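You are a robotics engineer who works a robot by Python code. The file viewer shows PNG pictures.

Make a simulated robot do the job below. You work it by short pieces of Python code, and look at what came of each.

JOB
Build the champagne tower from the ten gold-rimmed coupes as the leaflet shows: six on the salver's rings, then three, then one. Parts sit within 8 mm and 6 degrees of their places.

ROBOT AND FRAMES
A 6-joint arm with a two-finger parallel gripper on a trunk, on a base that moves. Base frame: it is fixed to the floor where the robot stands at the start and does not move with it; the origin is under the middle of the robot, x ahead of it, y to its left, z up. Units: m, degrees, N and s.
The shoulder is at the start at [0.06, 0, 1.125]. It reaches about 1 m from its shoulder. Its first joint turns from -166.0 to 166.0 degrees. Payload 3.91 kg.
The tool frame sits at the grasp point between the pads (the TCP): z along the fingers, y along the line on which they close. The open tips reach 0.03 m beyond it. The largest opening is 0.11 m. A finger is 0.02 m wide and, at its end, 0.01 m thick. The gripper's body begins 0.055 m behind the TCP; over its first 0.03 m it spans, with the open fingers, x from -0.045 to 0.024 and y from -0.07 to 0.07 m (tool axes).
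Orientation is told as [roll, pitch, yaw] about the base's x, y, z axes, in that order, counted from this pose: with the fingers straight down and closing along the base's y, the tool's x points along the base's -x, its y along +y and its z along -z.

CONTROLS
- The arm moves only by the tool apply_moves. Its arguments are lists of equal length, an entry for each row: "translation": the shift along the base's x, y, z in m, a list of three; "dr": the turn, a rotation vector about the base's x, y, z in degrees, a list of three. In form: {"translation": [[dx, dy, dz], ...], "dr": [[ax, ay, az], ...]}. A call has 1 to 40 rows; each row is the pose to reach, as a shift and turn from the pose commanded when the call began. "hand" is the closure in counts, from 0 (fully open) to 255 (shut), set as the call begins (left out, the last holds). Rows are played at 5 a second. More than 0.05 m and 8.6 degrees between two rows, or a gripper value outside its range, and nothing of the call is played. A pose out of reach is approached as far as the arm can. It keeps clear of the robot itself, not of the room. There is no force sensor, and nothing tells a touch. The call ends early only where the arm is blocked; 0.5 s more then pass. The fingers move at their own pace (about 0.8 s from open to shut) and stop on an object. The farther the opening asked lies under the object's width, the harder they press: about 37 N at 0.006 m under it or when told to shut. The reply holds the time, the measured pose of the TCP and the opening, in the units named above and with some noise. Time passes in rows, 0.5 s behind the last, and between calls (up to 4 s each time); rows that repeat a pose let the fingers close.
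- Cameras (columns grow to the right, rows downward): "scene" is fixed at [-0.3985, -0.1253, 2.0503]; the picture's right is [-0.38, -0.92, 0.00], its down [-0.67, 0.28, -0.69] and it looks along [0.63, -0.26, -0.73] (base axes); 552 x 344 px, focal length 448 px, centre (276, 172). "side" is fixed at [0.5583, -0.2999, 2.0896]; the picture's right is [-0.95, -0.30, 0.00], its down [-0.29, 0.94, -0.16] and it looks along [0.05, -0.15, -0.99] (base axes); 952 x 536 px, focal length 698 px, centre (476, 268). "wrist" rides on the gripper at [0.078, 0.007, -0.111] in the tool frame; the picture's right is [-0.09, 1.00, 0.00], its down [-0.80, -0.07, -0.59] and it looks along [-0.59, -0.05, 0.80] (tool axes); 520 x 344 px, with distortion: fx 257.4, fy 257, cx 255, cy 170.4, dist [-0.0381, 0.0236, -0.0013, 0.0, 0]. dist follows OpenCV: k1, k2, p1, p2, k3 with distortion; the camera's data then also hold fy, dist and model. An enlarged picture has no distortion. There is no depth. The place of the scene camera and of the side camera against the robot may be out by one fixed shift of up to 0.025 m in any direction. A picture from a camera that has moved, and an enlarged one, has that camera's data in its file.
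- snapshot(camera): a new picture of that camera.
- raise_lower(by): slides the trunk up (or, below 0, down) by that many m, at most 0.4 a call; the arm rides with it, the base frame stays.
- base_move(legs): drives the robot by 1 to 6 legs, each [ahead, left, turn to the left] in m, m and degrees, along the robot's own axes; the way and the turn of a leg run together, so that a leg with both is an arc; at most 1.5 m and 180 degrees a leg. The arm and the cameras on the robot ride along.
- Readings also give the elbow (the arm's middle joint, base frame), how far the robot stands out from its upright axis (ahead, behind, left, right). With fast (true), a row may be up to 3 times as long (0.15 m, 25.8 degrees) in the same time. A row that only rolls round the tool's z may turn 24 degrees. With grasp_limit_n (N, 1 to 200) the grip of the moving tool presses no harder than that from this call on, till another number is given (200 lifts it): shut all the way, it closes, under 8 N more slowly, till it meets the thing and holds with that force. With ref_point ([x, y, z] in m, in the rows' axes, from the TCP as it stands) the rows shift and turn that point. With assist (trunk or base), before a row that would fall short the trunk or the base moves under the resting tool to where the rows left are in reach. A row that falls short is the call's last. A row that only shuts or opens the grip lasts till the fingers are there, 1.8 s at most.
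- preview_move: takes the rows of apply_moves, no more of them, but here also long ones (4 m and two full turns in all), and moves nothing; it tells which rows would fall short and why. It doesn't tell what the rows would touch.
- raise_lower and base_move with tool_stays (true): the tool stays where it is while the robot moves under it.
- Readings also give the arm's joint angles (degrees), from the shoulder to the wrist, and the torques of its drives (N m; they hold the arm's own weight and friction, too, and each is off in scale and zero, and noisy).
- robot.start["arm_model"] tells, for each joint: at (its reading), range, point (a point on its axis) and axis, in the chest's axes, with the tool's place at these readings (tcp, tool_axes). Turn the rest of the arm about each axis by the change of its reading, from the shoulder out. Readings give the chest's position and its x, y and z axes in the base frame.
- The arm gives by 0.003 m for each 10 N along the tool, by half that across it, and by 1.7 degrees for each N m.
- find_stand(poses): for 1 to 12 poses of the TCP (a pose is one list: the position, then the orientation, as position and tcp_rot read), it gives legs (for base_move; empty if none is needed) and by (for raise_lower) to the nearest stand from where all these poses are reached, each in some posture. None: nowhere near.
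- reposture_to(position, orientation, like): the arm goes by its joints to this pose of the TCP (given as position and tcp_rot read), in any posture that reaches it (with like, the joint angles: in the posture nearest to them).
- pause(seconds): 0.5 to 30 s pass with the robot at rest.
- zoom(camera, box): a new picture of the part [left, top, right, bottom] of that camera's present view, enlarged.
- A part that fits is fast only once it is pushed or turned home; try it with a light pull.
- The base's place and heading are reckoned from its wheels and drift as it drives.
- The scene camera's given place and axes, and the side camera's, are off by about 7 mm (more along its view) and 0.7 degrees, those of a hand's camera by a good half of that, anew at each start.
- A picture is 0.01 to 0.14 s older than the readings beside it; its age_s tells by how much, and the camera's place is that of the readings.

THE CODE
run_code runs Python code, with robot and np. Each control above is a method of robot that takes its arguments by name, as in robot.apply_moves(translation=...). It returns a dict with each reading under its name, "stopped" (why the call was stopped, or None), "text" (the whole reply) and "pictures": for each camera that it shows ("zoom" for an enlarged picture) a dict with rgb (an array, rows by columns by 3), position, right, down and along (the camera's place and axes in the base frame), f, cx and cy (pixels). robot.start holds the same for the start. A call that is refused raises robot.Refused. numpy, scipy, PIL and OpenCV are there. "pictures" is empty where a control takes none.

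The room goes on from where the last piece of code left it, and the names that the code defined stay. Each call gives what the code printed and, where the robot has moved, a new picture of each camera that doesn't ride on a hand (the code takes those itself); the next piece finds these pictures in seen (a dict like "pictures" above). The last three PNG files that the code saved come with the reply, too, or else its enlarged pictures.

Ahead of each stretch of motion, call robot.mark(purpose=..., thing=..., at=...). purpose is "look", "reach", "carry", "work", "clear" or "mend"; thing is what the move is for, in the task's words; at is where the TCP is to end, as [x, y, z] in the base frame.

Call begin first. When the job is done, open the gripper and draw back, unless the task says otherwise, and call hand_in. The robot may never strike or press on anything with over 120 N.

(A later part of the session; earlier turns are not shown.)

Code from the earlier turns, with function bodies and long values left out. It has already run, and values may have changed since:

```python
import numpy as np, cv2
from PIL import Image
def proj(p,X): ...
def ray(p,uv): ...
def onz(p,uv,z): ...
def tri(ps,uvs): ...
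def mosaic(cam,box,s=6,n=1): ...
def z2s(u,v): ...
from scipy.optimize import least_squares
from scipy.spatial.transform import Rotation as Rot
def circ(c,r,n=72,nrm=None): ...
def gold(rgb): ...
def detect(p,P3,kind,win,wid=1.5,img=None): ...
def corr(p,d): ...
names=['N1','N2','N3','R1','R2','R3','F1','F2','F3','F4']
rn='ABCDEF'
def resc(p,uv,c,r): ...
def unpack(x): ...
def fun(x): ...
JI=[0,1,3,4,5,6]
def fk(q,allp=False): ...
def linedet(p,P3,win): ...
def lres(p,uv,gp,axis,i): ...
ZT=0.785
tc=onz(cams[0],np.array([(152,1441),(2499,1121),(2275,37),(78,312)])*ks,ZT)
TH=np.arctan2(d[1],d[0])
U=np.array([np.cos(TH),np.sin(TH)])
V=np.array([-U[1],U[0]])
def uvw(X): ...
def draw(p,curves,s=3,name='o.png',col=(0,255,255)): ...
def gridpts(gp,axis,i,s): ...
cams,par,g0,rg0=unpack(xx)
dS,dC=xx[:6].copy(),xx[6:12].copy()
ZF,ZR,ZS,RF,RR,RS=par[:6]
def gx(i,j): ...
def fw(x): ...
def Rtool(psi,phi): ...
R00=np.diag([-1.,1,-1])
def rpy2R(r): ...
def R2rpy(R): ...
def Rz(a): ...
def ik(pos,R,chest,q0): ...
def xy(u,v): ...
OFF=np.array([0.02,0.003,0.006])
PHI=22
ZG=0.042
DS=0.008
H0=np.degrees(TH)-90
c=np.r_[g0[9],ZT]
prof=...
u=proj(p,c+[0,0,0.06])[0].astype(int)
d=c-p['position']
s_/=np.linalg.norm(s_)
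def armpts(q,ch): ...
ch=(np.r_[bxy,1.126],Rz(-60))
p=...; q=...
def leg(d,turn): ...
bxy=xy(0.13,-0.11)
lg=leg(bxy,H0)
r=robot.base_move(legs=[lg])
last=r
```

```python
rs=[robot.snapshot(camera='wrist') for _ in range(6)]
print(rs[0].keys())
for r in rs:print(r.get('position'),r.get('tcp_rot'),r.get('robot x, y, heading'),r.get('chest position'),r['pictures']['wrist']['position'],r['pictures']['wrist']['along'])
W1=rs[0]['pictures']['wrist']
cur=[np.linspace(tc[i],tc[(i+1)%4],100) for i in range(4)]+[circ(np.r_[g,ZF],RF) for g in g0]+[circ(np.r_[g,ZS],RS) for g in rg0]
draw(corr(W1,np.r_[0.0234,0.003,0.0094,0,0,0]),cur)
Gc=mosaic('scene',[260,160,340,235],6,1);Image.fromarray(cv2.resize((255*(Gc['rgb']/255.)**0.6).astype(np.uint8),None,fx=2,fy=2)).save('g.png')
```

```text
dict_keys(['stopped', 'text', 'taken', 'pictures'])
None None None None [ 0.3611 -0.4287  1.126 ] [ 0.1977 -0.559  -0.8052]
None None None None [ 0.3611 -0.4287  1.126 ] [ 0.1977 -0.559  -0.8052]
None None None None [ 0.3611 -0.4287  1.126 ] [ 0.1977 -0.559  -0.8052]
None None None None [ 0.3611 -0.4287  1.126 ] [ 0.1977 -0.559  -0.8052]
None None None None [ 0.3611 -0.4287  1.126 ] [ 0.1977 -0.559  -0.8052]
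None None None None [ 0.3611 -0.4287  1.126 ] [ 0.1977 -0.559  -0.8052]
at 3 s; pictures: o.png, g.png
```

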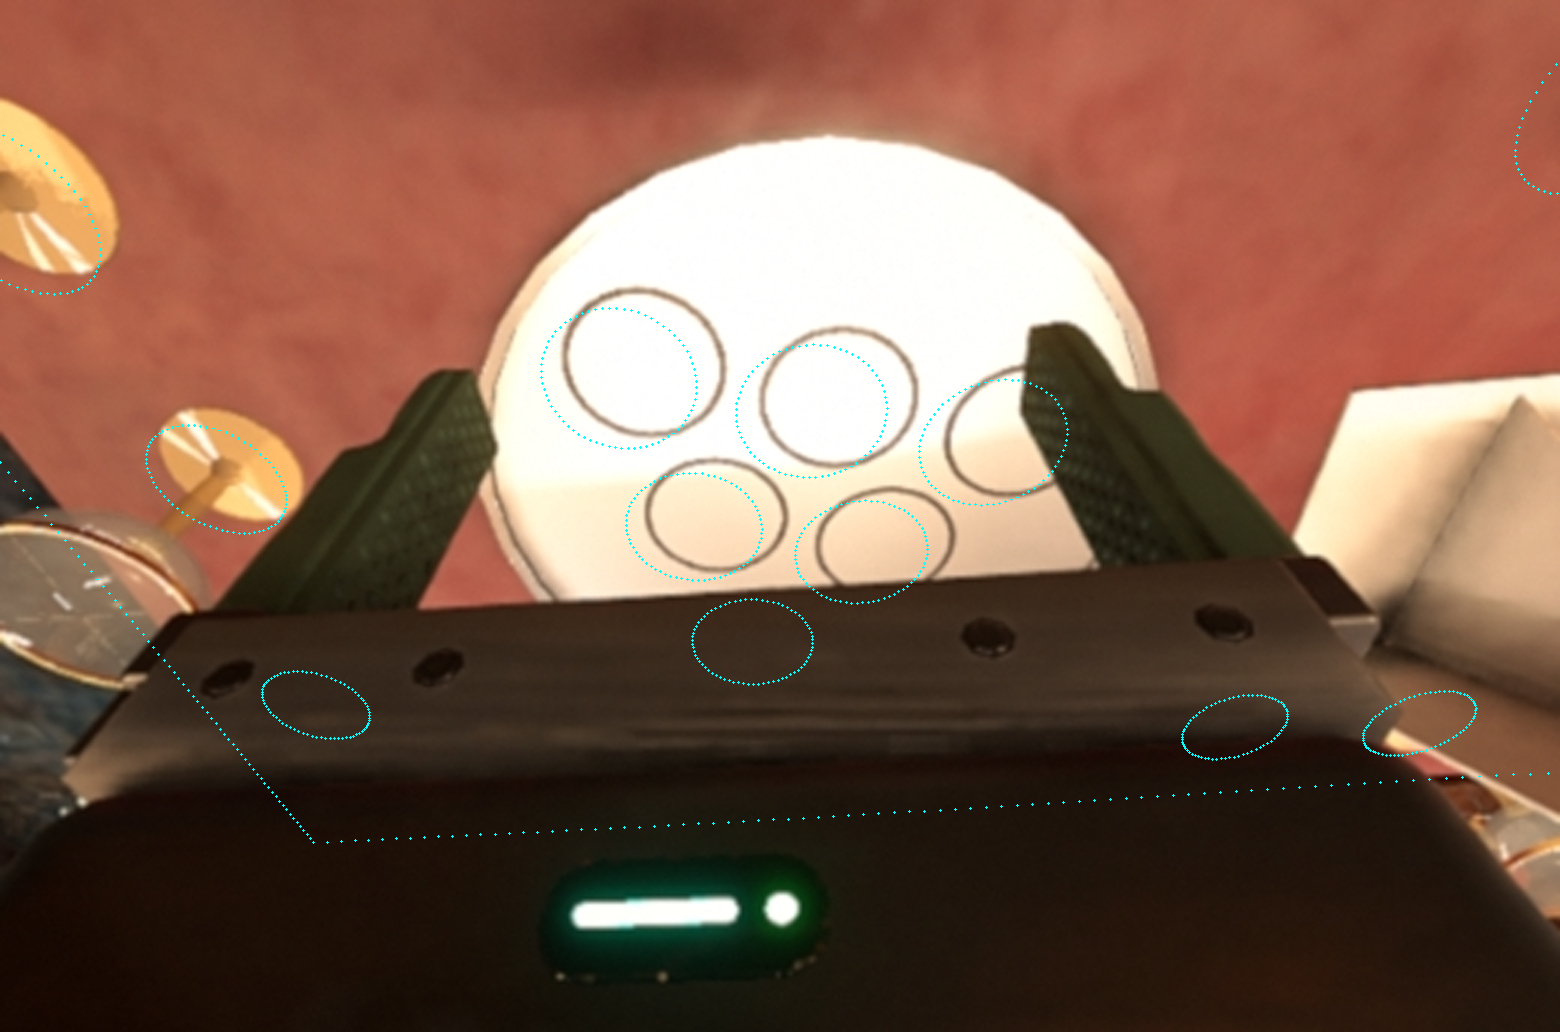

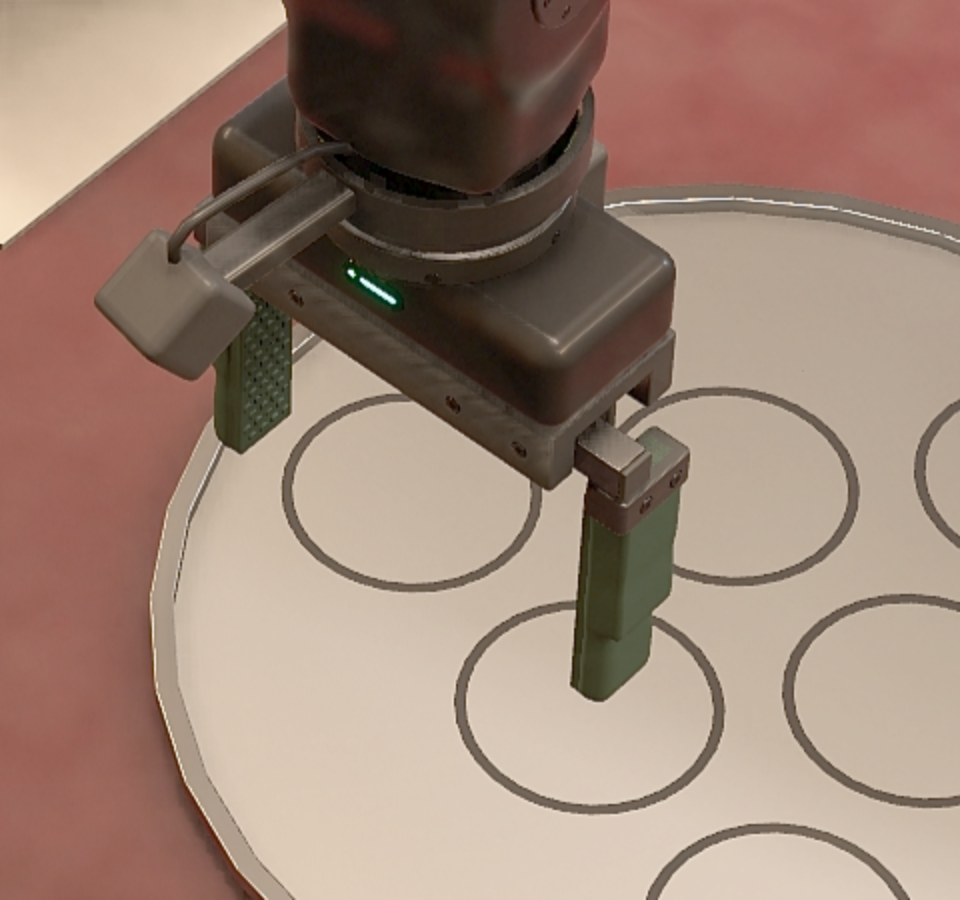

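```python
def wz(s=3,c=None):
    if c is None:box=[0,0,520,344]
    else:
        w,h=520/s,344/s;x=min(max(c[0]-w/2,0),520-w);y=min(max(c[1]-h/2,0),344-h);box=[x,y,x+w,y+h]
    return robot.zoom(camera='wrist',box=box)['pictures']['zoom']
zl=wz(6,(160,140));zr=wz(6,(350,125))
im=np.hstack([zl['rgb'],zr['rgb']]);im=(255*(im/255.)**0.55).astype(np.uint8)
Image.fromarray(cv2.resize(im,None,fx=2,fy=2,interpolation=cv2.INTER_CUBIC)).save('g.png')
def fitcam(p,items,x0,wins=(10,4,2),wid=1.0,prior=None):
    x=np.array(x0,float)
    for win in wins:
        ob=[]
        for pp,c,r,kind in items:
            uv=detect(corr(pp,x),circ(c,r),kind,win*pp['f']/257,wid*max(1,pp['f']/500))
            if len(uv)>8:ob.append((pp,uv,c,r))
        def e(x):return np.concatenate([resc(corr(pp,x),uv,c,r)*257/pp['f'] for pp,uv,c,r in ob]+([prior(x)] if prior else []))
        f=least_squares(e,x,loss='cauchy',f_scale=0.3,x_scale=0.01);x=f.x
    return x,np.median(np.abs(f.fun)),len(f.fun)
zz=wz(2,(260,130))
items=[(zz,np.r_[g,ZS],RS,'dark') for g in rg0[:5]]+[(W1,np.r_[g0[i],ZF],RF,'edge') for i in(4,5)]
xw,e,n=fitcam(W1,items,[0.012,0.008,0.0094,0,0,0],wins=(7,3,1.5));print(xw.round(4),e,n)
draw(corr(W1,xw),cur)
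```

```text
[ 0.0118 -0.0083  0.007  -0.0045 -0.0006  0.0069] 0.030288463041939013 424
at 3 s; pictures: o.png
```

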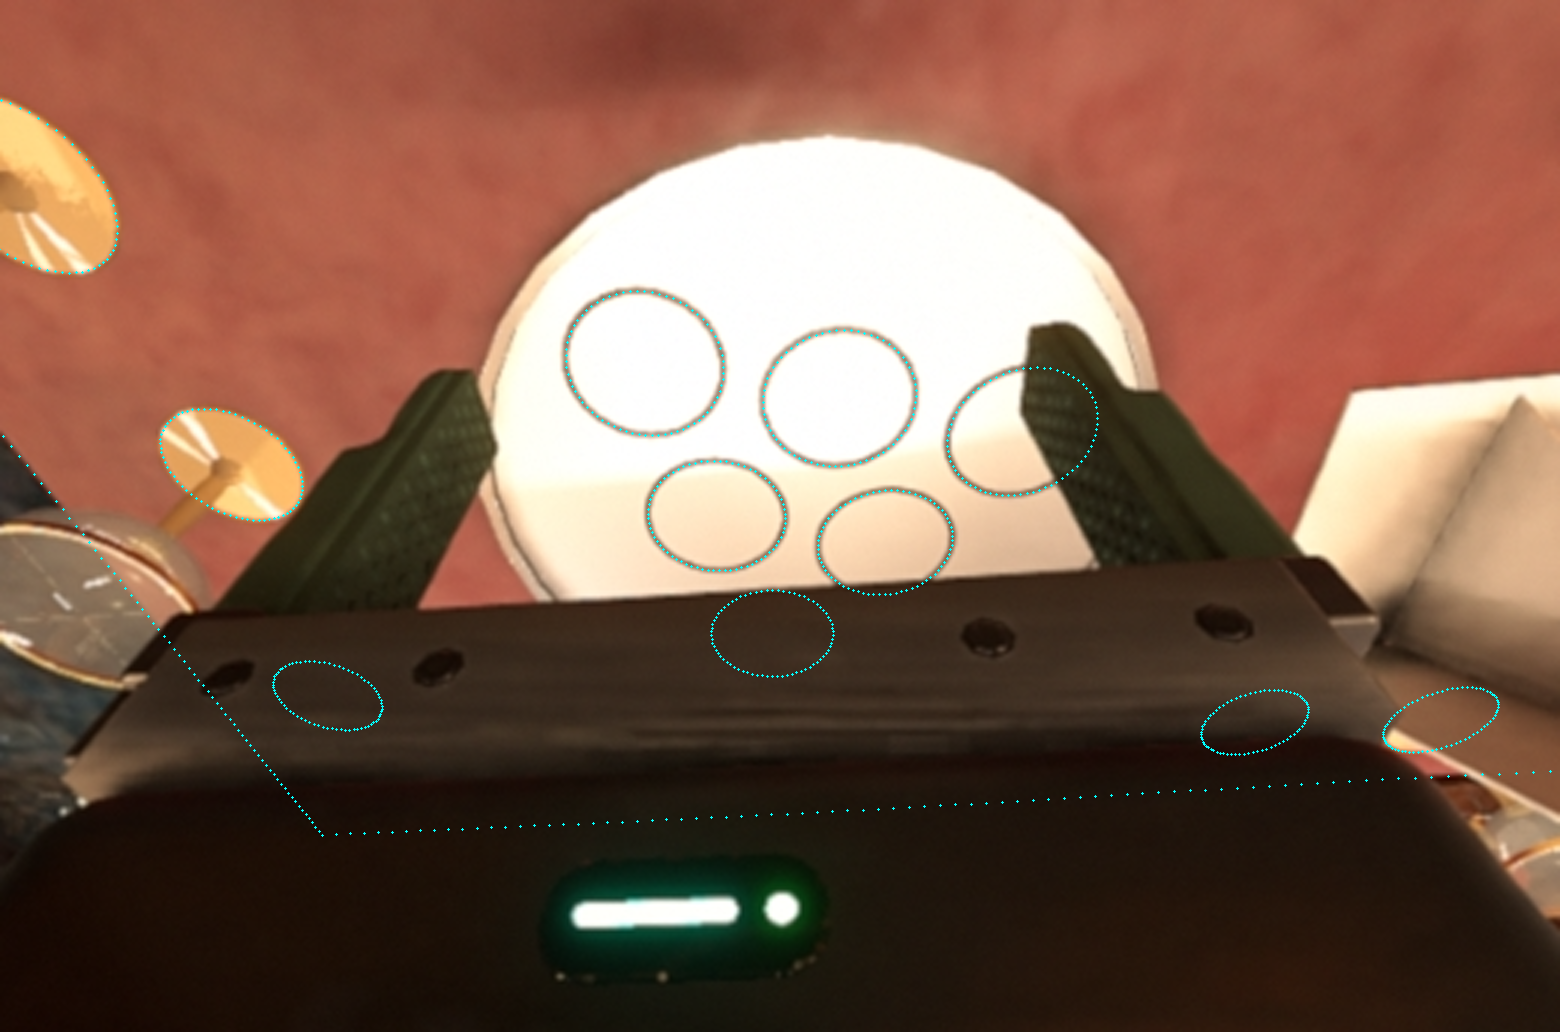

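View /workdir/runs/start0/g.png

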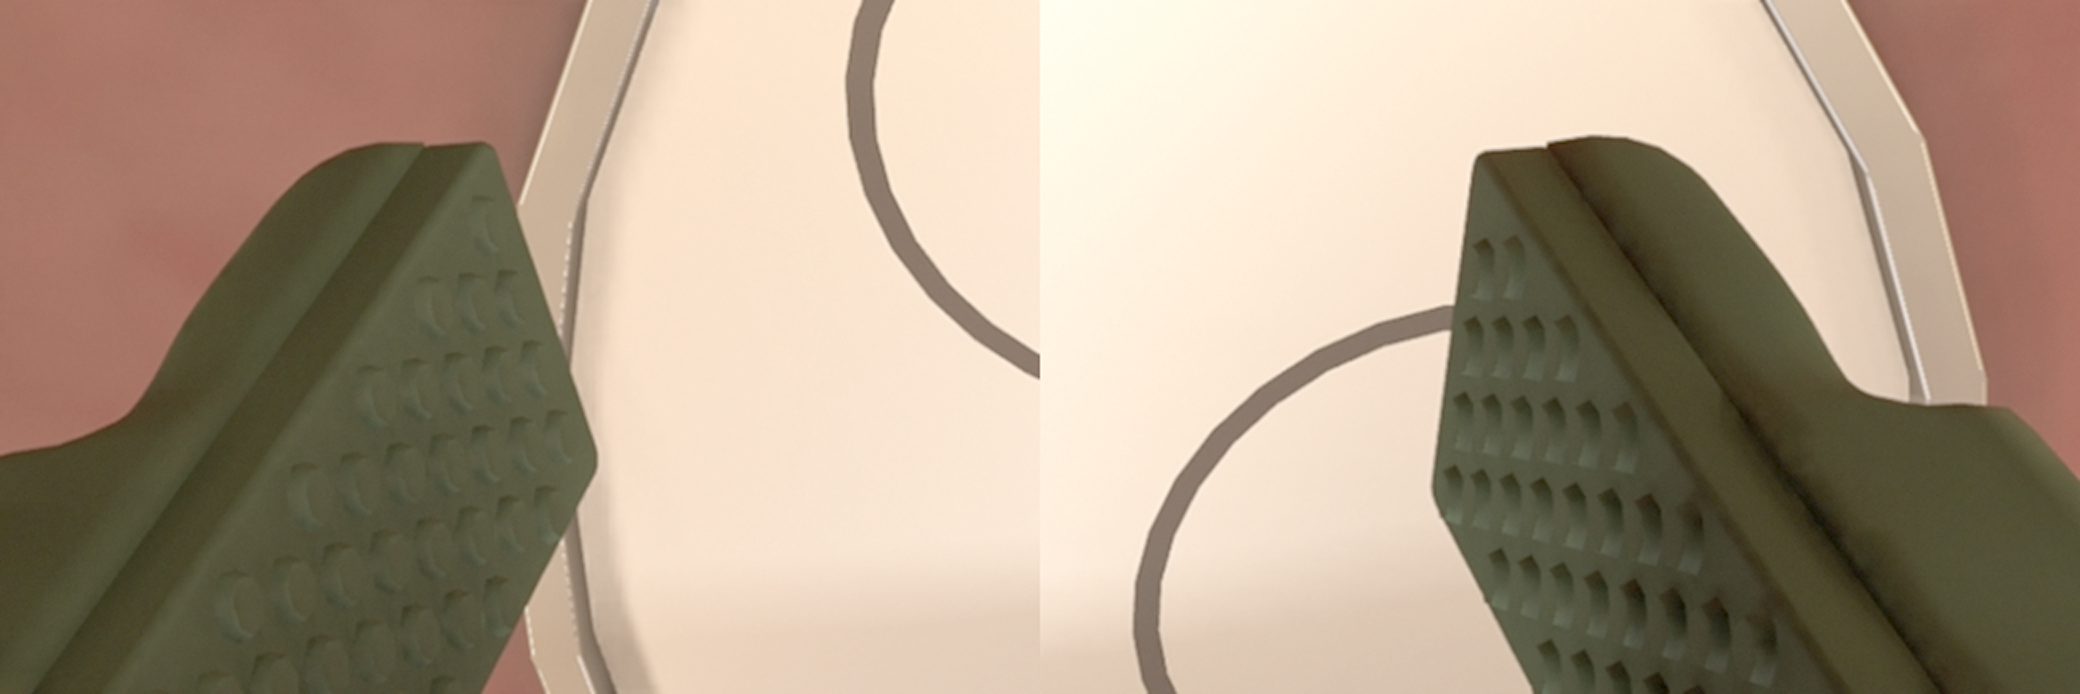

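```python
print(zl['rgb'].shape,zr['rgb'].shape)
Gc2=corr(Gc,dC)
h2=lambda u:(np.array(u)+.5)/2-.5
wl=zl['rgb'].shape[1]*2
tp=np.array(last['position']);tR=rpy2R(last['tcp_rot'])
cor=[((0.01,0.055,0.03),zr,(1476-wl,150),(243,452)),((-0.01,0.055,0.03),zr,(1431-wl,493),(291,413)),((0.01,-0.055,0.03),zl,(492,140),(572,686)),((-0.01,-0.055,0.03),zl,(600,462),None)]
for t,p,a,b in cor:
    if b is None:continue
    X,r=tri([corr(p,xw),Gc2],[h2(a),h2(b)]);print(t,(X-(tp+tR@t)).round(4),np.round(r,1).tolist())
h3=lambda u:(np.array(u)+.5)/3-.5
scr=[((228,678),(519,449)),((438,667),(453,404)),((988,637),(296,297))]
for a,b in scr:
    X,r=tri([corr(W1,xw),Gc2],[h3(a),h2(b)]);print((tR.T@(X-tp)).round(4),np.round(r,1).tolist())
def e(x):
    p0=tp+x[:3];R=Rot.from_rotvec(x[3:6]).as_matrix()@tR;o=[]
    for t,p,a,b in cor:
        t=np.array(t)*[x[6],1,1];X=p0+R@t;o+=list((proj(corr(p,xw),X)[0]-h2(a))/2)
        if b is not None:o+=list(proj(Gc2,X)[0]-h2(b))
    for (a,b),y in zip(scr+[((1224,622),None)],(-x[9],-x[10],x[10],x[9])):
        X=p0+R@[x[7],y,x[8]];o+=list((proj(corr(W1,xw),X)[0]-h3(a))*2)
        if b is not None:o+=list(proj(Gc2,X)[0]-h2(b))
    return np.r_[o,x[3:5]/0.002]
f=least_squares(e,np.r_[0.012,-0.008,0.007,0,0,0,1,0.024,-0.06,0.05,0.03],x_scale=0.01);print(f.x.round(4),f.fun.round(1))
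tpW=tp+f.x[:3];tRW=Rot.from_rotvec(f.x[3:6]).as_matrix()@tR
def camT(p):return np.c_[p['right'],p['down'],p['along']]
cw=corr(W1,xw)
MNT=(tRW.T@(cw['position']-tpW),tRW.T@camT(cw));NOM=(tR.T@(W1['position']-tp),tR.T@camT(W1))
print(MNT[0].round(4),NOM[0].round(4),np.degrees(Rot.from_matrix(MNT[1]@NOM[1].T).as_rotvec()).round(2))
```

```text
(347, 520, 3) (347, 520, 3)
(0.01, 0.055, 0.03) [ 0.0084 -0.0049  0.0077] [[-1.3, 1.8], [-0.3, 0.2]]
(-0.01, 0.055, 0.03) [ 0.0088 -0.0044  0.0064] [[0.4, -1.7], [0.3, -0.1]]
(0.01, -0.055, 0.03) [ 0.0068 -0.0062  0.0059] [[-0.0, -1.8], [0.3, -0.1]]
[ 0.0156 -0.0414 -0.0711] [[-0.3, -1.3], [0.4, -0.6]]
[ 0.0157 -0.0207 -0.0713] [[-0.3, -1.1], [0.3, -0.5]]
[ 0.0166  0.0293 -0.0726] [[-0.2, -0.2], [0.0, -0.1]]
[ 0.0072 -0.0041  0.009   0.0011 -0.0028  0.0026  0.9563  0.0223 -0.0625
  0.0458  0.0251] [-1.6 -0.2 -0.6  0.  -1.2 -0.1  0.1 -0.9 -0.   0.1 -2.9 -3.9  0.3 -0.4
 -0.2 -0.3  0.3 -1.5  0.1 -0.1  0.4 -1.1  0.3 -0.4  0.8 -0.3 -0.  -0.2
  0.6 -1.4]
[ 0.0735  0.0098 -0.1107] [ 0.0793  0.0068 -0.1128] [ 0.25 -0.24 -0.25]
at 3 s; pictures: none, as the robot has not moved
```

```python
from scipy.spatial.transform import Slerp
from scipy.interpolate import CubicSpline, PchipInterpolator
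class St:pass
st=St()
st.off=f.x[:3].copy();st.piv=tp.copy();st.yaw=0.2
def W2B(p,R=None):
    Q=Rz(-st.yaw);b=st.piv+Q@(np.array(p)-st.off-st.piv)
    return b if R is None else (b,Q@R)
def B2W(p,R=None):
    Q=Rz(st.yaw);w=st.piv+st.off+Q@(np.array(p)-st.piv)
    return w if R is None else (w,Q@R)
def upd(r):
    st.r=r;st.q=np.array(r['joint angles']);st.ch=(np.array(r['chest position']),np.array(r['chest axes']).T)
    st.meas=(np.array(r['position']),rpy2R(r['tcp_rot']))
upd(last);st.cmd=st.meas
glass={n:np.r_[g,ZT] for n,g in zip(names,g0)}
ring={n:np.r_[g,ZS] for n,g in zip(rn,rg0)}
GP=np.array([(0.036,0.001),(0.02,0.004),(0.007,0.01),(0.0065,0.02),(0.0065,0.03),(0.0065,0.04),(0.0065,0.05),(0.0065,0.06),(0.008,0.07),(0.018,0.074),(0.027,0.079),(0.036,0.086),(0.042,0.095),(0.046,0.105),(0.0473,0.115),(0.03,0.115),(0.01,0.115)])
def dglass(P,c):
    d=np.c_[np.linalg.norm(P[:,:2]-c[:2],axis=1),P[:,2]-c[2]]
    return np.linalg.norm(d[:,None]-GP[None],axis=2).min(1)
def uvz(u,v,z):return np.r_[xy(u,v),z]
LP=np.array([uvz(u,-0.956+t*0.152,ZT+t*0.267) for u in np.arange(0.429,0.86,0.015) for t in np.linspace(0,1,20)]+[uvz(u,-0.772-t*0.06,ZT+t*0.21) for u in(0.51,0.77) for t in np.linspace(0,1,15)])
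SC=np.r_[rg0.mean(0),ZT]
def boxpts(xs,ys,zs):return np.array([(x,y,z) for x in xs for y in ys for z in zs])
def toolpts(w):
    a=boxpts([-0.01,0.01],[-w/2,w/2,-w/2-0.01,w/2+0.01],np.linspace(-0.05,0.03,9))
    b=boxpts([-0.045,-0.01,0.024],np.linspace(-0.07,0.07,9),[-0.055,-0.08,-0.105])
    return np.r_[np.c_[a,0*a[:,0]],np.c_[b,0*b[:,0]],[[0.085,0.008,-0.118,0.026],[0,0,-0.13,0.048],[0,0,-0.17,0.05]]]
def clear(poses,w=0.045,skip=(),held=None,q0=None,ch=None):
    q=st.q.copy() if q0 is None else q0;ch=ch or st.ch;best={};qs=[]
    def put(k,v,i):
        if k not in best or v<best[k][0]:best[k]=(round(float(v),4),i)
    for i,(p,R) in enumerate(poses):
        q,e=ik(*W2B(p,R),ch,q);qs.append(q)
        if e>1e-4:put('IK',-e,i)
        A=[B2W(a) for a in armpts(q,ch)];tpn=toolpts(w)
        arm=np.r_[np.linspace(A[2],A[3],8),np.linspace(A[3],A[4],3),np.linspace(A[0],A[1],8)]
        for nm,P,r in(('hand',p+tpn[:,:3]@R.T,tpn[:,3]),('arm',arm,np.r_[[0.05]*11,[0.075]*8])):
            u=uvw(P);dd=np.c_[np.maximum(np.maximum(-0.273-u[:,0],u[:,0]-0.929),0),np.maximum(np.maximum(-1.113-u[:,1],u[:,1]+0.513),0),np.maximum(P[:,2]-ZT,0)]
            put(nm+'-table',(np.linalg.norm(dd,axis=1)-r).min(),i)
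            put(nm+'-leaf',(np.linalg.norm(P[:,None]-LP[None],axis=2).min(1)-r).min(),i)
            put(nm+'-lip',(np.hypot(np.linalg.norm(P[:,:2]-SC[:2],axis=1)-0.172,P[:,2]-ZT-0.012)-r).min(),i)
            for n,c in glass.items():
                if n not in skip:put(nm+'-'+n,(dglass(P,c)-r).min(),i)
        if held is not None:
            c=p+R@held;P=np.concatenate([circ(c+[0,0,z],r,48) for r,z in GP[[0,10,12,13,14]]])
            put('held-leaf',np.linalg.norm(P[::3,None]-LP[None],axis=2).min(),i)
            put('held-lip',np.hypot(np.linalg.norm(P[:,:2]-SC[:2],axis=1)-0.172,P[:,2]-ZT-0.012).min(),i)
            for n,g in glass.items():
                if n not in skip:put('held-'+n,dglass(P,g).min(),i)
    qs=np.array(qs)
    print('clear:',sorted(best.items(),key=lambda a:a[1][0])[:6]);print('q min',qs.min(0).round(),'max',qs.max(0).round(),'step',np.abs(np.diff(qs,axis=0)).max().round(1) if len(qs)>1 else 0)
    return qs
def retime(P,Rs,v=0.042,w=7.5,acc=0.012,vend=0.004,cap=None):
    # dense path -> rows with eased speed
    ds=np.maximum(np.linalg.norm(np.diff(P,axis=0),axis=1),np.degrees((Rs[1:]*Rs[:-1].inv()).magnitude())*v/w)+1e-9
    s=np.r_[0,np.cumsum(ds)];L=s[-1]
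    vm=np.minimum(v,np.minimum(np.sqrt(vend**2+2*acc*s),np.sqrt(vend**2+acc*(L-s))))
    if cap is not None:vm=np.minimum(vm,cap(P))
    t=np.r_[0,np.cumsum(ds*2/(vm[1:]+vm[:-1]))];n=max(int(np.ceil(t[-1])),1)
    k=np.interp(np.arange(1,n+1)*t[-1]/n,t,np.arange(len(P)))
    sl=Slerp(np.arange(len(P)),Rs);k=np.minimum(k,len(P)-1)
    return [(np.array([np.interp(a,np.arange(len(P)),P[:,j]) for j in range(3)]),sl(a).as_matrix()) for a in k]
def torows(poses):
    p0,R0=st.cmd;tr=[];dr=[]
    for p,R in poses:
        b,Rb=W2B(p,R);tr.append((b-p0).tolist());dr.append(np.degrees(Rot.from_matrix(Rb@R0.T).as_rotvec()).tolist())
    return dict(translation=tr,dr=dr)
def play(poses,**kw):
    for i in range(0,len(poses),40):
        ch=poses[i:i+40];r=robot.apply_moves(**torows(ch),**kw);upd(r);st.cmd=W2B(*ch[-1])
        print('t',r['time_s'],'rows',len(ch),'err mm',((st.meas[0]-st.cmd[0])*1000).round(1),'deg',np.degrees(Rot.from_matrix(st.meas[1]@st.cmd[1].T).as_rotvec()).round(2),'w',r['width'],'q',r['joint angles'],'chz',r['chest position'][2],'stopped',r['stopped'])
        if r['stopped']:print(r['text']);raise RuntimeError('stopped')
    return r
def grasp_pose(c,h,back=0.,phi=None):
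    R=Rtool(H0+h,PHI if phi is None else phi);return c+[0,0,ZG]-(DS+back)*R[:,2],R
pg=grasp_pose(glass['R3'],5,0.09)
via=(pg[0]+[0,0,0.07]+uvz(0.04,0.03,0),Rtool(H0+5,28))
qv,_=ik(*W2B(*via),st.ch,[60,70,0,80,105,60,20]);qg,_=ik(*W2B(*pg),st.ch,qv);print(st.q,qv.round(),qg.round())
cs=PchipInterpolator([0,0.8,1],np.array([st.q,qv,qg]))
D=[fk(cs(t)) for t in np.linspace(0,1,200)]
D=[B2W(st.ch[0]+st.ch[1]@p,st.ch[1]@R) for p,R in D]
P=np.array([d[0] for d in D]);P+=(B2W(st.cmd[0])-P[0])*np.linspace(1,0,200)[:,None]
poses=retime(P,Rot.from_matrix([d[1] for d in D]))
print(len(poses));print(np.array([np.r_[uvw(p),p[2]] for p,R in poses])[::3].round(3))
qs=clear(poses,w=0.06)
print(robot.preview_move(**torows(poses))['text'])
```

```text
[-9.8 36.3  0.  96.7  0.  47.1  9.8] [ 67.  57.   0. 107.  99.  59.  17.] [ 67.  72.   0.  95. 102.  65.  14.]
31
[[ 0.137 -0.625  1.021]
 [ 0.103 -0.6    1.008]
 [ 0.068 -0.572  0.995]
 [ 0.04  -0.549  0.987]
 [ 0.013 -0.534  0.982]
 [-0.017 -0.525  0.979]
 [-0.055 -0.518  0.977]
 [-0.1   -0.507  0.971]
 [-0.144 -0.491  0.951]
 [-0.167 -0.506  0.894]
 [-0.185 -0.518  0.864]]
clear: [('hand-R3', (0.0252, 27)), ('hand-table', (0.0582, 30)), ('hand-R2', (0.1634, 30)), ('hand-lip', (0.178, 7)), ('arm-R3', (0.1872, 30)), ('arm-table', (0.1909, 30))]
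q min [-9. 37.  0. 95.  1. 47. 10.] max [ 67.  72.   0. 107. 102.  65.  17.] step 5.2
every row is in reach
at 3 s; pictures: scene, side
```

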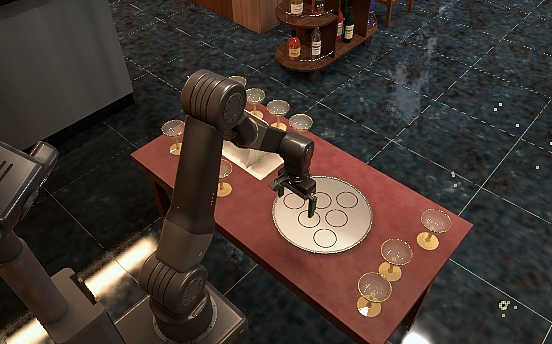

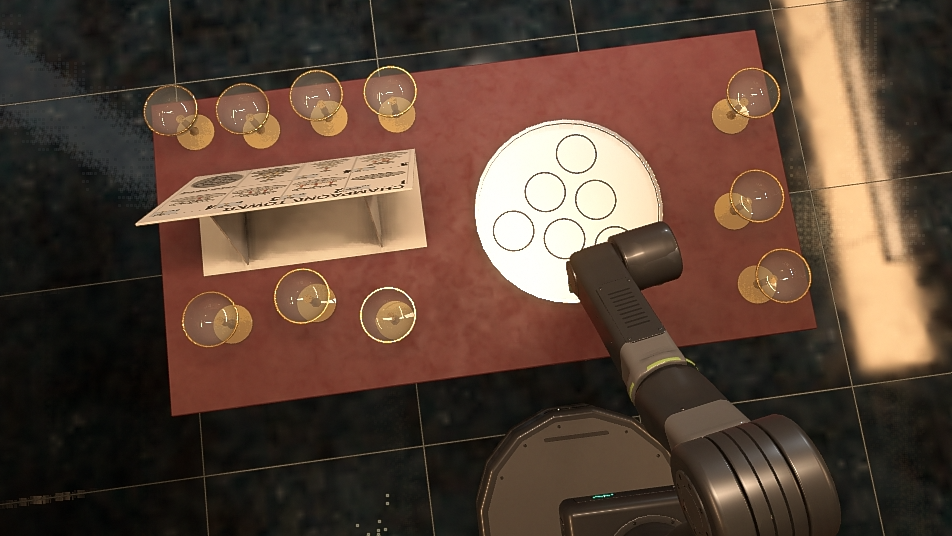

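```python
via=(pg[0]+[0,0,0.06]+uvz(0.04,0.045,0),Rtool(H0+5,28))
qv,_=ik(*W2B(*via),st.ch,[60,70,0,80,105,60,20])
cs=PchipInterpolator([0,0.8,1],np.array([st.q,qv,qg]))
D=[fk(cs(t)) for t in np.linspace(0,1,200)]
D=[B2W(st.ch[0]+st.ch[1]@p,st.ch[1]@R) for p,R in D]
P=np.array([d[0] for d in D]);P+=(B2W(st.cmd[0])-P[0])*np.linspace(1,0,200)[:,None]
poses=retime(P,Rot.from_matrix([d[1] for d in D]))
qs=clear(poses,w=0.05)
OPEN=150
robot.mark(purpose='reach',thing='coupe 1',at=W2B(grasp_pose(glass['R3'],5)[0]).tolist())
r=play(poses,hand=OPEN)
W2=robot.snapshot(camera='wrist')['pictures']['wrist']
def wristW(p):
    # predicted true wrist camera in the table frame -> correction vector for corr()
    Rn=camT(p)@NOM[1].T;pn=p['position']-Rn@NOM[0]
    pw,Rw=B2W(pn,Rn)
    return np.r_[pw+Rw@MNT[0]-p['position'],Rot.from_matrix(Rw@MNT[1]@camT(p).T).as_rotvec()]
def curves():
    return [np.linspace(tc[i],tc[(i+1)%4],100) for i in range(4)]+[circ(c+[0,0,ZF-ZT],RF) for c in glass.values()]+[circ(c+[0,0,ZR-ZT],RR) for c in glass.values()]+[circ(c,RS) for c in ring.values()]
draw(corr(W2,wristW(W2)),curves(),s=2)
Rm=st.meas[1];print((Rm.T@(W2['position']-st.meas[0])).round(4))
```

```text
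clear: [('hand-R3', (0.0289, 30)), ('hand-table', (0.0582, 30)), ('hand-R2', (0.1628, 30)), ('hand-lip', (0.1777, 6)), ('arm-R3', (0.1872, 30)), ('arm-table', (0.1909, 30))]
q min [-9. 37.  0. 95.  1. 47. 10.] max [ 70.  72.   0. 108. 102.  65.  15.] step 4.6
t 10.3 rows 31 err mm [-0.9  2.6 -0.9] deg [ 0.15  0.13 -0.12] w 0.0454 q [67.4, 71.3, 0.0, 95.4, 101.8, 64.4, 13.9] chz 1.1245 stopped None
[ 0.08    0.0066 -0.1118]
at 10 s; pictures: scene, side, o.png
```

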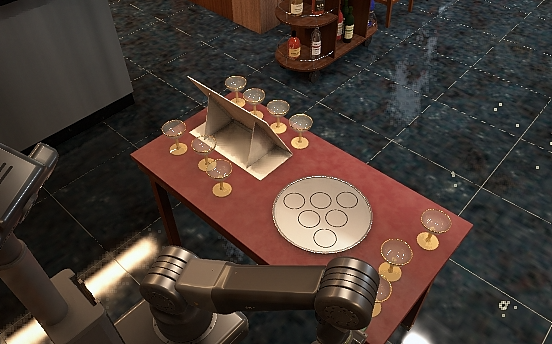

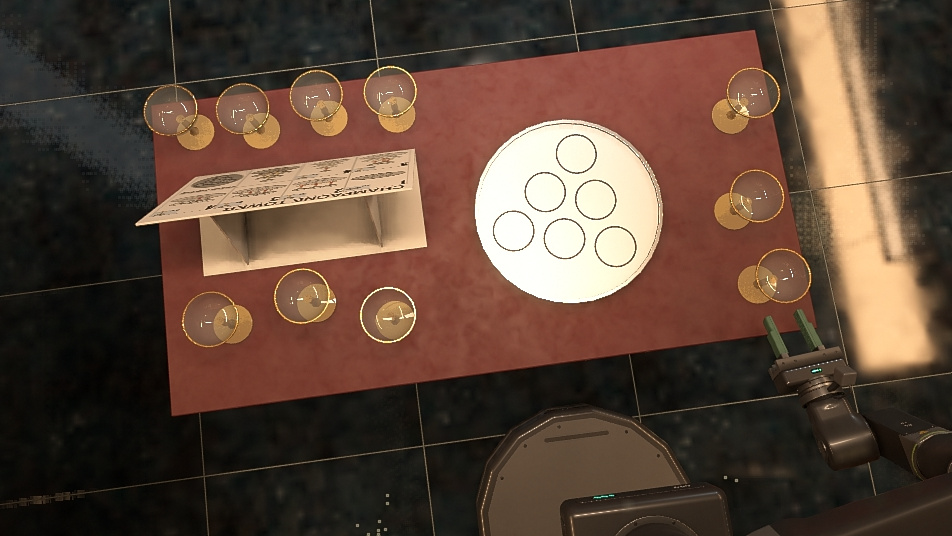

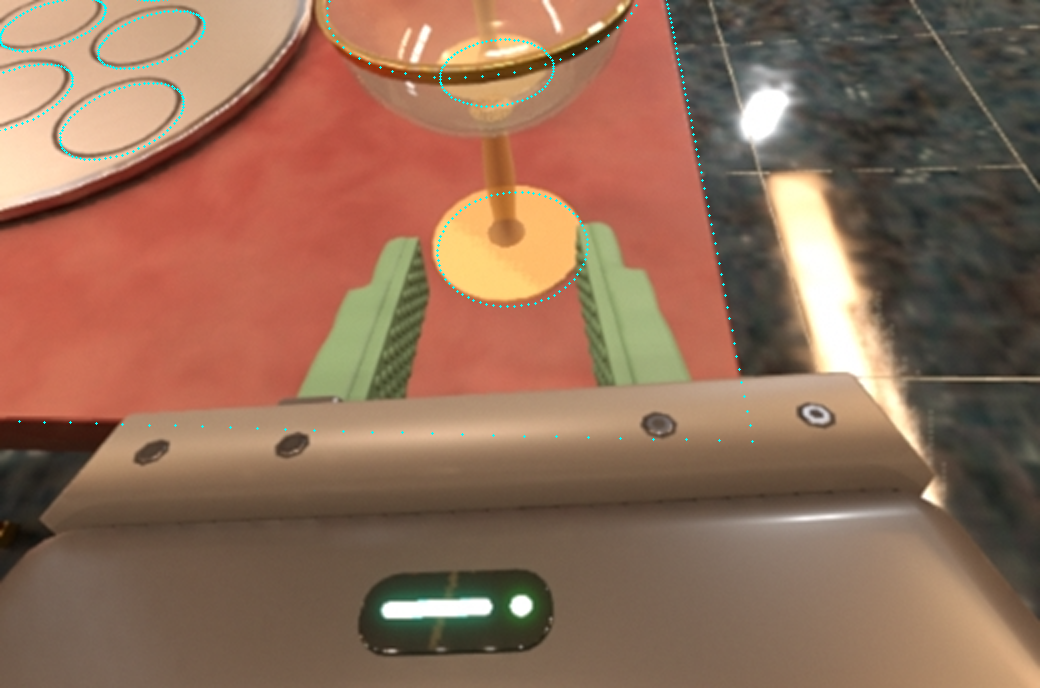

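```python
zf=wz(1.01,(260,172))
zA=wz(3,(60,50));zB=wz(2,(250,80))
items=[(zA,ring[n],RS,'dark') for n in 'BCDE']+[(zB,glass['R3']+[0,0,ZF-ZT],RF,'edge'),(zB,glass['R2']+[0,0,ZF-ZT],RF,'edge')]
x0=wristW(W2)
xw2,e,n=fitcam(W2,items,x0,wins=(5,2,1));print(x0.round(4),xw2.round(4),e,n)
draw(corr(zB,xw2),curves(),s=2)
Gs=corr(mosaic('side',[735,295,885,475],6,1),dS)
Image.fromarray((255*(Gs['rgb']/255.)**0.6).astype(np.uint8)).save('g.png')
zt=wz(4,(250,130));Image.fromarray(cv2.resize(zt['rgb'],None,fx=2,fy=2,interpolation=cv2.INTER_CUBIC)).save('t.png')
```

```text
[ 0.0043 -0.0067  0.0029  0.0024  0.0041  0.0091] [ 0.0022 -0.0058  0.0025  0.0077  0.0052  0.0042] 0.07223153135464312 313
at 10 s; pictures: o.png, g.png, t.png
```

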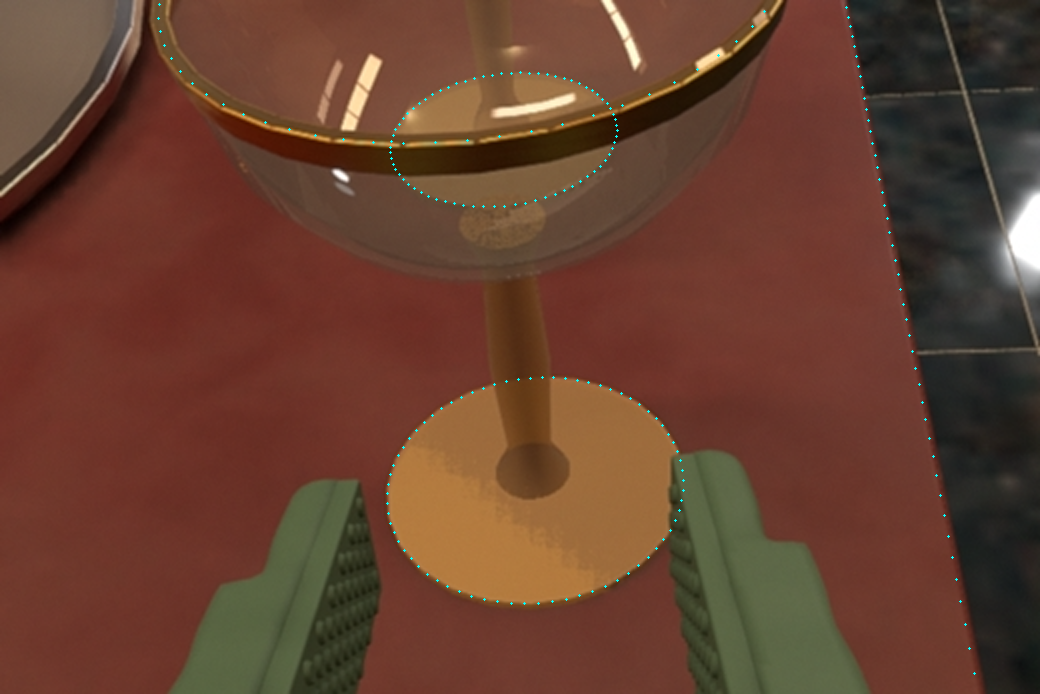

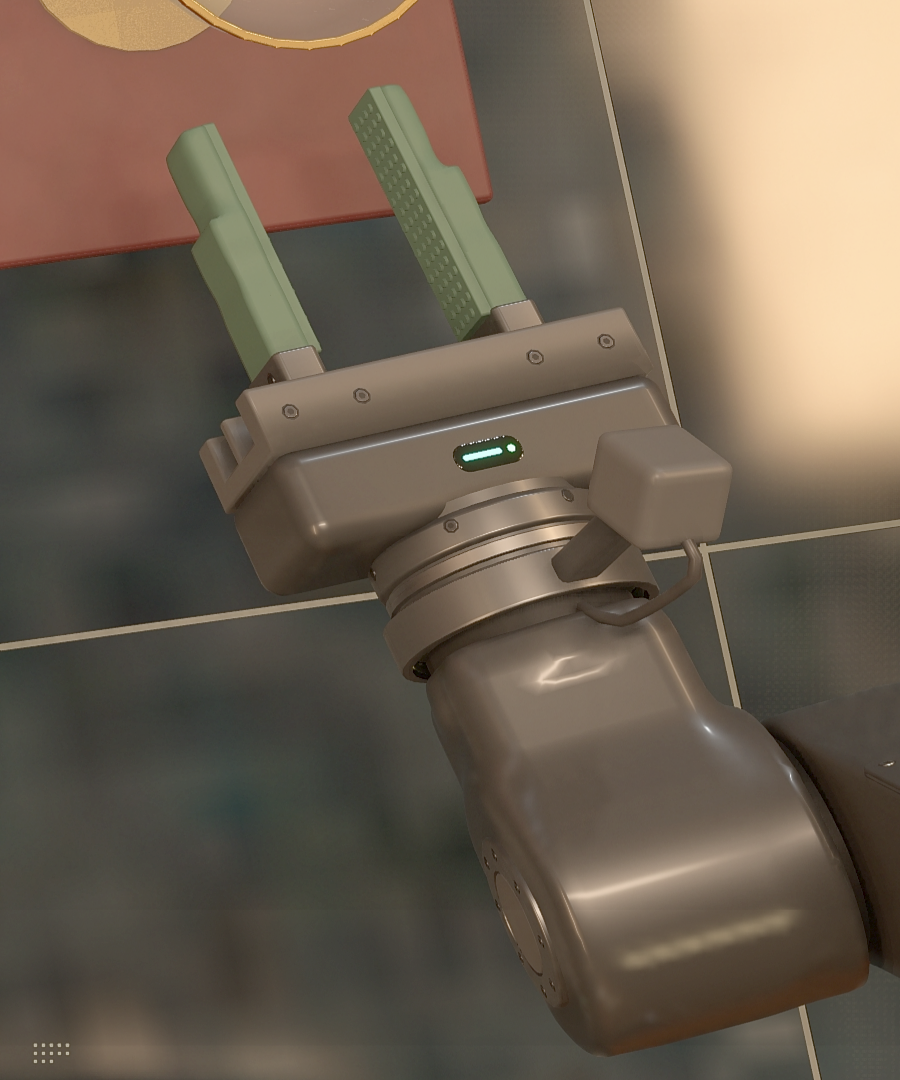

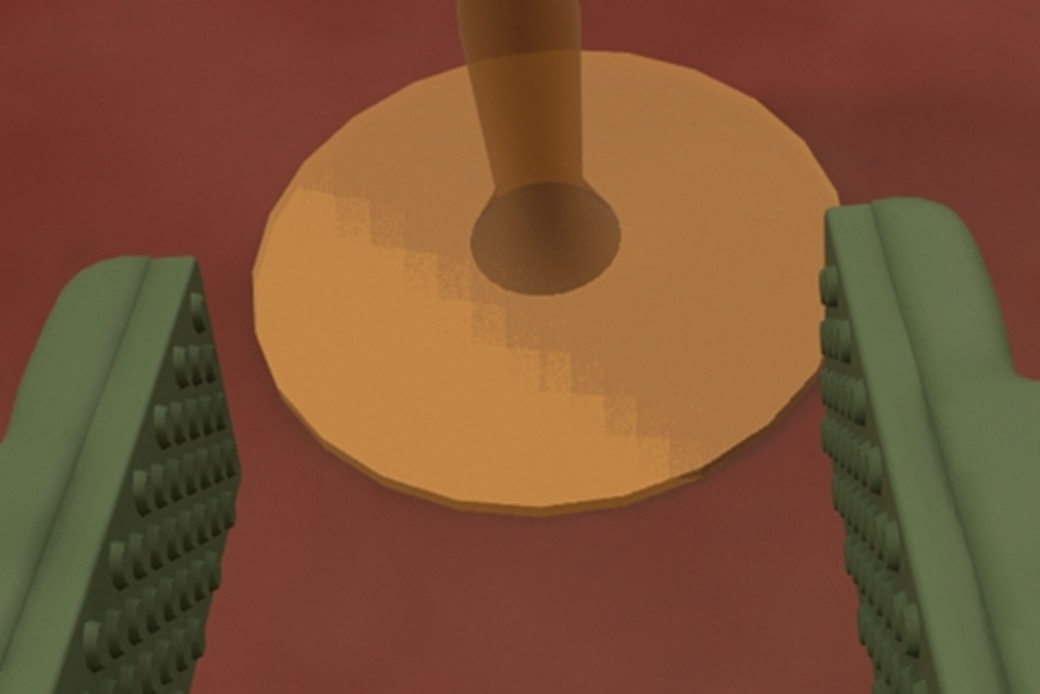

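```python
cw2=corr(W2,xw2);zt2=corr(zt,xw2)
tp2,tR2=st.meas
wscr=[h3(a) for a in[(228,678),(438,667),(988,637),(1224,622)]];sscr=[(290,411),(362,395),(535,357),(606,341)]
for a,b in zip(wscr,sscr):
    X,r=tri([cw2,Gs],[a,np.array(b)]);print((tR2.T@(X-B2W(tp2))).round(4),np.round(r,1).tolist())
for a,b in[((194,256),(214,123)),((826,208),(368,89))]:
    X,r=tri([zt2,Gs],[h2(a),np.array(b)]);print((tR2.T@(X-B2W(tp2))).round(4),np.round(r,1).tolist())
cw1=corr(W1,xw)
def toolfrom(cw,M):
    R=camT(cw)@M[1].T;return cw['position']-R@M[0],R
def e(x):
    M=(MNT[0]+x[:3],Rot.from_rotvec(x[3:6]).as_matrix()@MNT[1]);o=[];hx,dg=x[6],x[11]
    p0,R=toolfrom(cw1,M)
    for t,p,a,b in cor:
        X=p0+R@[np.sign(t[0])*hx,np.sign(t[1])*(0.055+dg),0.03];o+=list((proj(corr(p,xw),X)[0]-h2(a))/2)
        if b is not None:o+=list((proj(Gc2,X)[0]-h2(b))/1.5)
    ys=(-x[9],-x[10],x[10],x[9])
    for (a,b),y in zip(scr+[((1224,622),None)],ys):
        X=p0+R@[x[7],y,x[8]];o+=list((proj(cw1,X)[0]-h3(a))*2)
        if b is not None:o+=list(proj(Gc2,X)[0]-h2(b))
    o+=list(Rot.from_matrix(R@tR.T).as_rotvec()[:2]/0.003)
    p0,R=toolfrom(cw2,M);g=0.0454/2+dg
    for t,a,b in[((hx,-g,0.03),(194,256),(214,123)),((hx,g,0.03),(826,208),(368,89)),((-hx,-g,0.03),(242,478),None),((-hx,g,0.03),None,(348,119))]:
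        X=p0+R@t
        if a:o+=list((proj(zt2,X)[0]-h2(a))/1.5)
        if b:o+=list(proj(Gs,X)[0]-b)
    for b,y in zip(sscr,ys):o+=list(proj(Gs,p0+R@[x[7],y,x[8]])[0]-b)
    o+=list(Rot.from_matrix(R@tR2.T).as_rotvec()[:2]/0.003)
    return np.array(o)
f=least_squares(e,np.r_[np.zeros(6),0.0095,0.0223,-0.0625,0.046,0.025,0.0005],x_scale=0.01,loss='soft_l1');print(f.x.round(4),f.fun.round(1))
M2=(MNT[0]+f.x[:3],Rot.from_rotvec(f.x[3:6]).as_matrix()@MNT[1]);print(M2[0])
for cw,(p,R) in((cw1,(tp,tR)),(cw2,(tp2,tR2))):
    a,B=toolfrom(cw,M2);print((a-p).round(4),np.degrees(Rot.from_matrix(B@R.T).as_rotvec()).round(2))
a,B=toolfrom(cw2,M2);print('stem in tool',(B.T@(glass['R3']+[0,0,ZG]-a)).round(4),'vs cmd',(a-st.cmd[0]).round(4))
```

```text
[ 0.0212 -0.045  -0.0628] [[0.0, 0.0], [-0.1, 0.4]]
[ 0.0213 -0.024  -0.0629] [[0.0, -0.0], [-0.1, 0.5]]
[ 0.0212  0.0266 -0.0631] [[-0.3, 0.2], [0.2, 0.2]]
[ 0.0214  0.0473 -0.0632] [[-0.5, 0.1], [0.4, 0.4]]
[ 0.0076 -0.0224  0.0312] [[-0.0, 0.0], [-0.1, 0.4]]
[0.0073 0.0251 0.0314] [[-0.9, 0.6], [0.4, 0.1]]
[ 0.0016  0.0001 -0.0021  0.0004 -0.0024 -0.0001  0.0098  0.0234 -0.0643
  0.0462  0.0253  0.0011] [-0.2  0.  -0.4  0.4 -0.   0.4  0.4 -0.4 -0.4  0.3  0.  -0.7  0.1  0.
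 -0.1 -0.4  1.6 -0.8  0.2 -0.1  1.4 -0.7 -0.1 -0.4  1.3 -0.3 -0.2 -0.
  1.1 -0.7  0.5  0.  -0.2 -0.  -0.3 -0.2  0.8 -0.1 -0.3 -0.6  0.  -0.3
  0.6  0.3  0.   0.4  0.5 -0.2  0.6 -0.1  0.6  0. ]
[ 0.0751185   0.00989298 -0.11282556]
[ 0.0077 -0.0054  0.0068] [ 0.2  -0.12  0.14]
[ 0.0063 -0.0064  0.0065] [ 0.11  0.01 -0.1 ]
stem in tool [ 0.0046 -0.0015  0.0989] vs cmd [ 0.0054 -0.0038  0.0056]
at 10 s; pictures: none, as the robot has not moved
```

```python
MNT=M2
def anchor(pw):
    st.off=pw-st.cmd[0];st.piv=st.cmd[0].copy()
st.yaw=0.1;anchor(a)
def curW():return B2W(*st.cmd)
def path(wps,rad=0.04,**kw):
    # waypoints (p,R or None); corners rounded, the turn spread over the way between given R's
    P0=[np.array(w[0]) for w in wps];pts_=[P0[0][None]];idx=[0]
    rads=rad if hasattr(rad,'__len__') else [rad]*len(wps)
    def seg(a,b):return np.linspace(a,b,max(int(np.linalg.norm(b-a)/0.001),1)+1)[1:]
    for i in range(1,len(P0)-1):
        a,b,c=P0[i-1:i+2];la,lc=np.linalg.norm(a-b),np.linalg.norm(c-b)
        ra=min(rads[i-1],la*(0.9 if i==1 else 0.5));rc=min(rads[i-1],lc*(0.9 if i==len(P0)-2 else 0.5))
        s=b+(a-b)/la*ra;e=b+(c-b)/lc*rc;pts_.append(seg(pts_[-1][-1],s))
        t=np.linspace(0,1,41)[1:,None];idx.append(sum(map(len,pts_))+20);pts_.append((1-t)**2*s+2*t*(1-t)*b+t*t*e)
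    pts_.append(seg(pts_[-1][-1],P0[-1]));P=np.concatenate(pts_);idx.append(len(P)-1)
    s=np.r_[0,np.cumsum(np.linalg.norm(np.diff(P,axis=0),axis=1)+1e-9)]
    ks_=[(s[i],w[1]) for i,w in zip(idx,wps) if w[1] is not None]
    # heading/pitch as euler angles about z, eased
    R0=ks_[0][1];E=np.array([Rot.from_matrix(R@R0.T).as_rotvec() for _,R in ks_])
    Ei=PchipInterpolator([k[0] for k in ks_],E)(s) if len(ks_)>2 else E[0]+(E[1]-E[0])*(s/s[-1])[:,None]
    return retime(P,Rot.from_rotvec(Ei)*Rot.from_matrix(R0),**kw)
def locate(feet=(),rings=(),rims=(),wins=(5,2,1),show=False):
    W=robot.snapshot(camera='wrist')['pictures']['wrist'];x0=wristW(W);c=corr(W,x0);items=[]
    for cc,r,kind in [(glass[n]+[0,0,ZF-ZT],RF,'edge') for n in feet]+[(ring[n],RS,'dark') for n in rings]+[(glass[n]+[0,0,ZR-ZT],RR,'gold') for n in rims]:
        u=proj(c,circ(cc,r));sz=max(np.ptp(u[:,0])/520,np.ptp(u[:,1])/344)
        items.append((wz(min(max(0.7/sz,1.2),3),u.mean(0)),cc,r,kind))
    x,e,n=fitcam(W,items,x0,wins=wins,prior=lambda x:np.r_[(x-x0)[:3]/0.003*0.3,(x-x0)[3:]/0.003*0.3])
    p,R=toolfrom(corr(W,x),MNT);cp,cR=curW()
    print('locate: fit',round(e,3),n,'true-cmd mm',((p-cp)*1000).round(1),'deg',np.degrees(Rot.from_matrix(R@cR.T).as_rotvec()).round(2),'true-meas',((p-st.meas[0])*1000).round(1))
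    st.W=corr(W,x);st.x=x;st.true=(p,R)
    if show:draw(st.W,curves(),s=2)
    return p,R
gpz=grasp_pose(glass['R3'],5)
poses=path([curW(),gpz],v=0.025,acc=0.008);clear(poses)
r=play(poses)
p,R=locate(feet=['R3','R2'],rings='BCE',show=True)
print('stem in tool',(R.T@(glass['R3']+[0,0,ZG]-p)).round(4))
```

```text
clear: [('hand-R3', (0.0103, 6)), ('hand-table', (0.0239, 6)), ('hand-R2', (0.0964, 6)), ('arm-R3', (0.1, 6)), ('arm-table', (0.1081, 6)), ('hand-lip', (0.1707, 6))]
q min [ 57.  72.   0.  87. 103.  61.  14.] max [ 66.  76.   0.  94. 110.  64.  17.] step 2.4
t 12.1 rows 7 err mm [1.  2.4 1. ] deg [ 0.28  0.12 -0.24] w 0.0454 q [56.9, 75.6, 0.0, 88.1, 110.8, 61.0, 16.4] chz 1.1245 stopped None
locate: fit 0.051 170 true-cmd mm [ 0.2 -0.5  0.4] deg [ 0.33  0.14 -0.45] true-meas [ 4.8 -6.6  5. ]
stem in tool [-0.0006 -0.0001  0.0077]
at 12 s; pictures: scene, side, o.png
```

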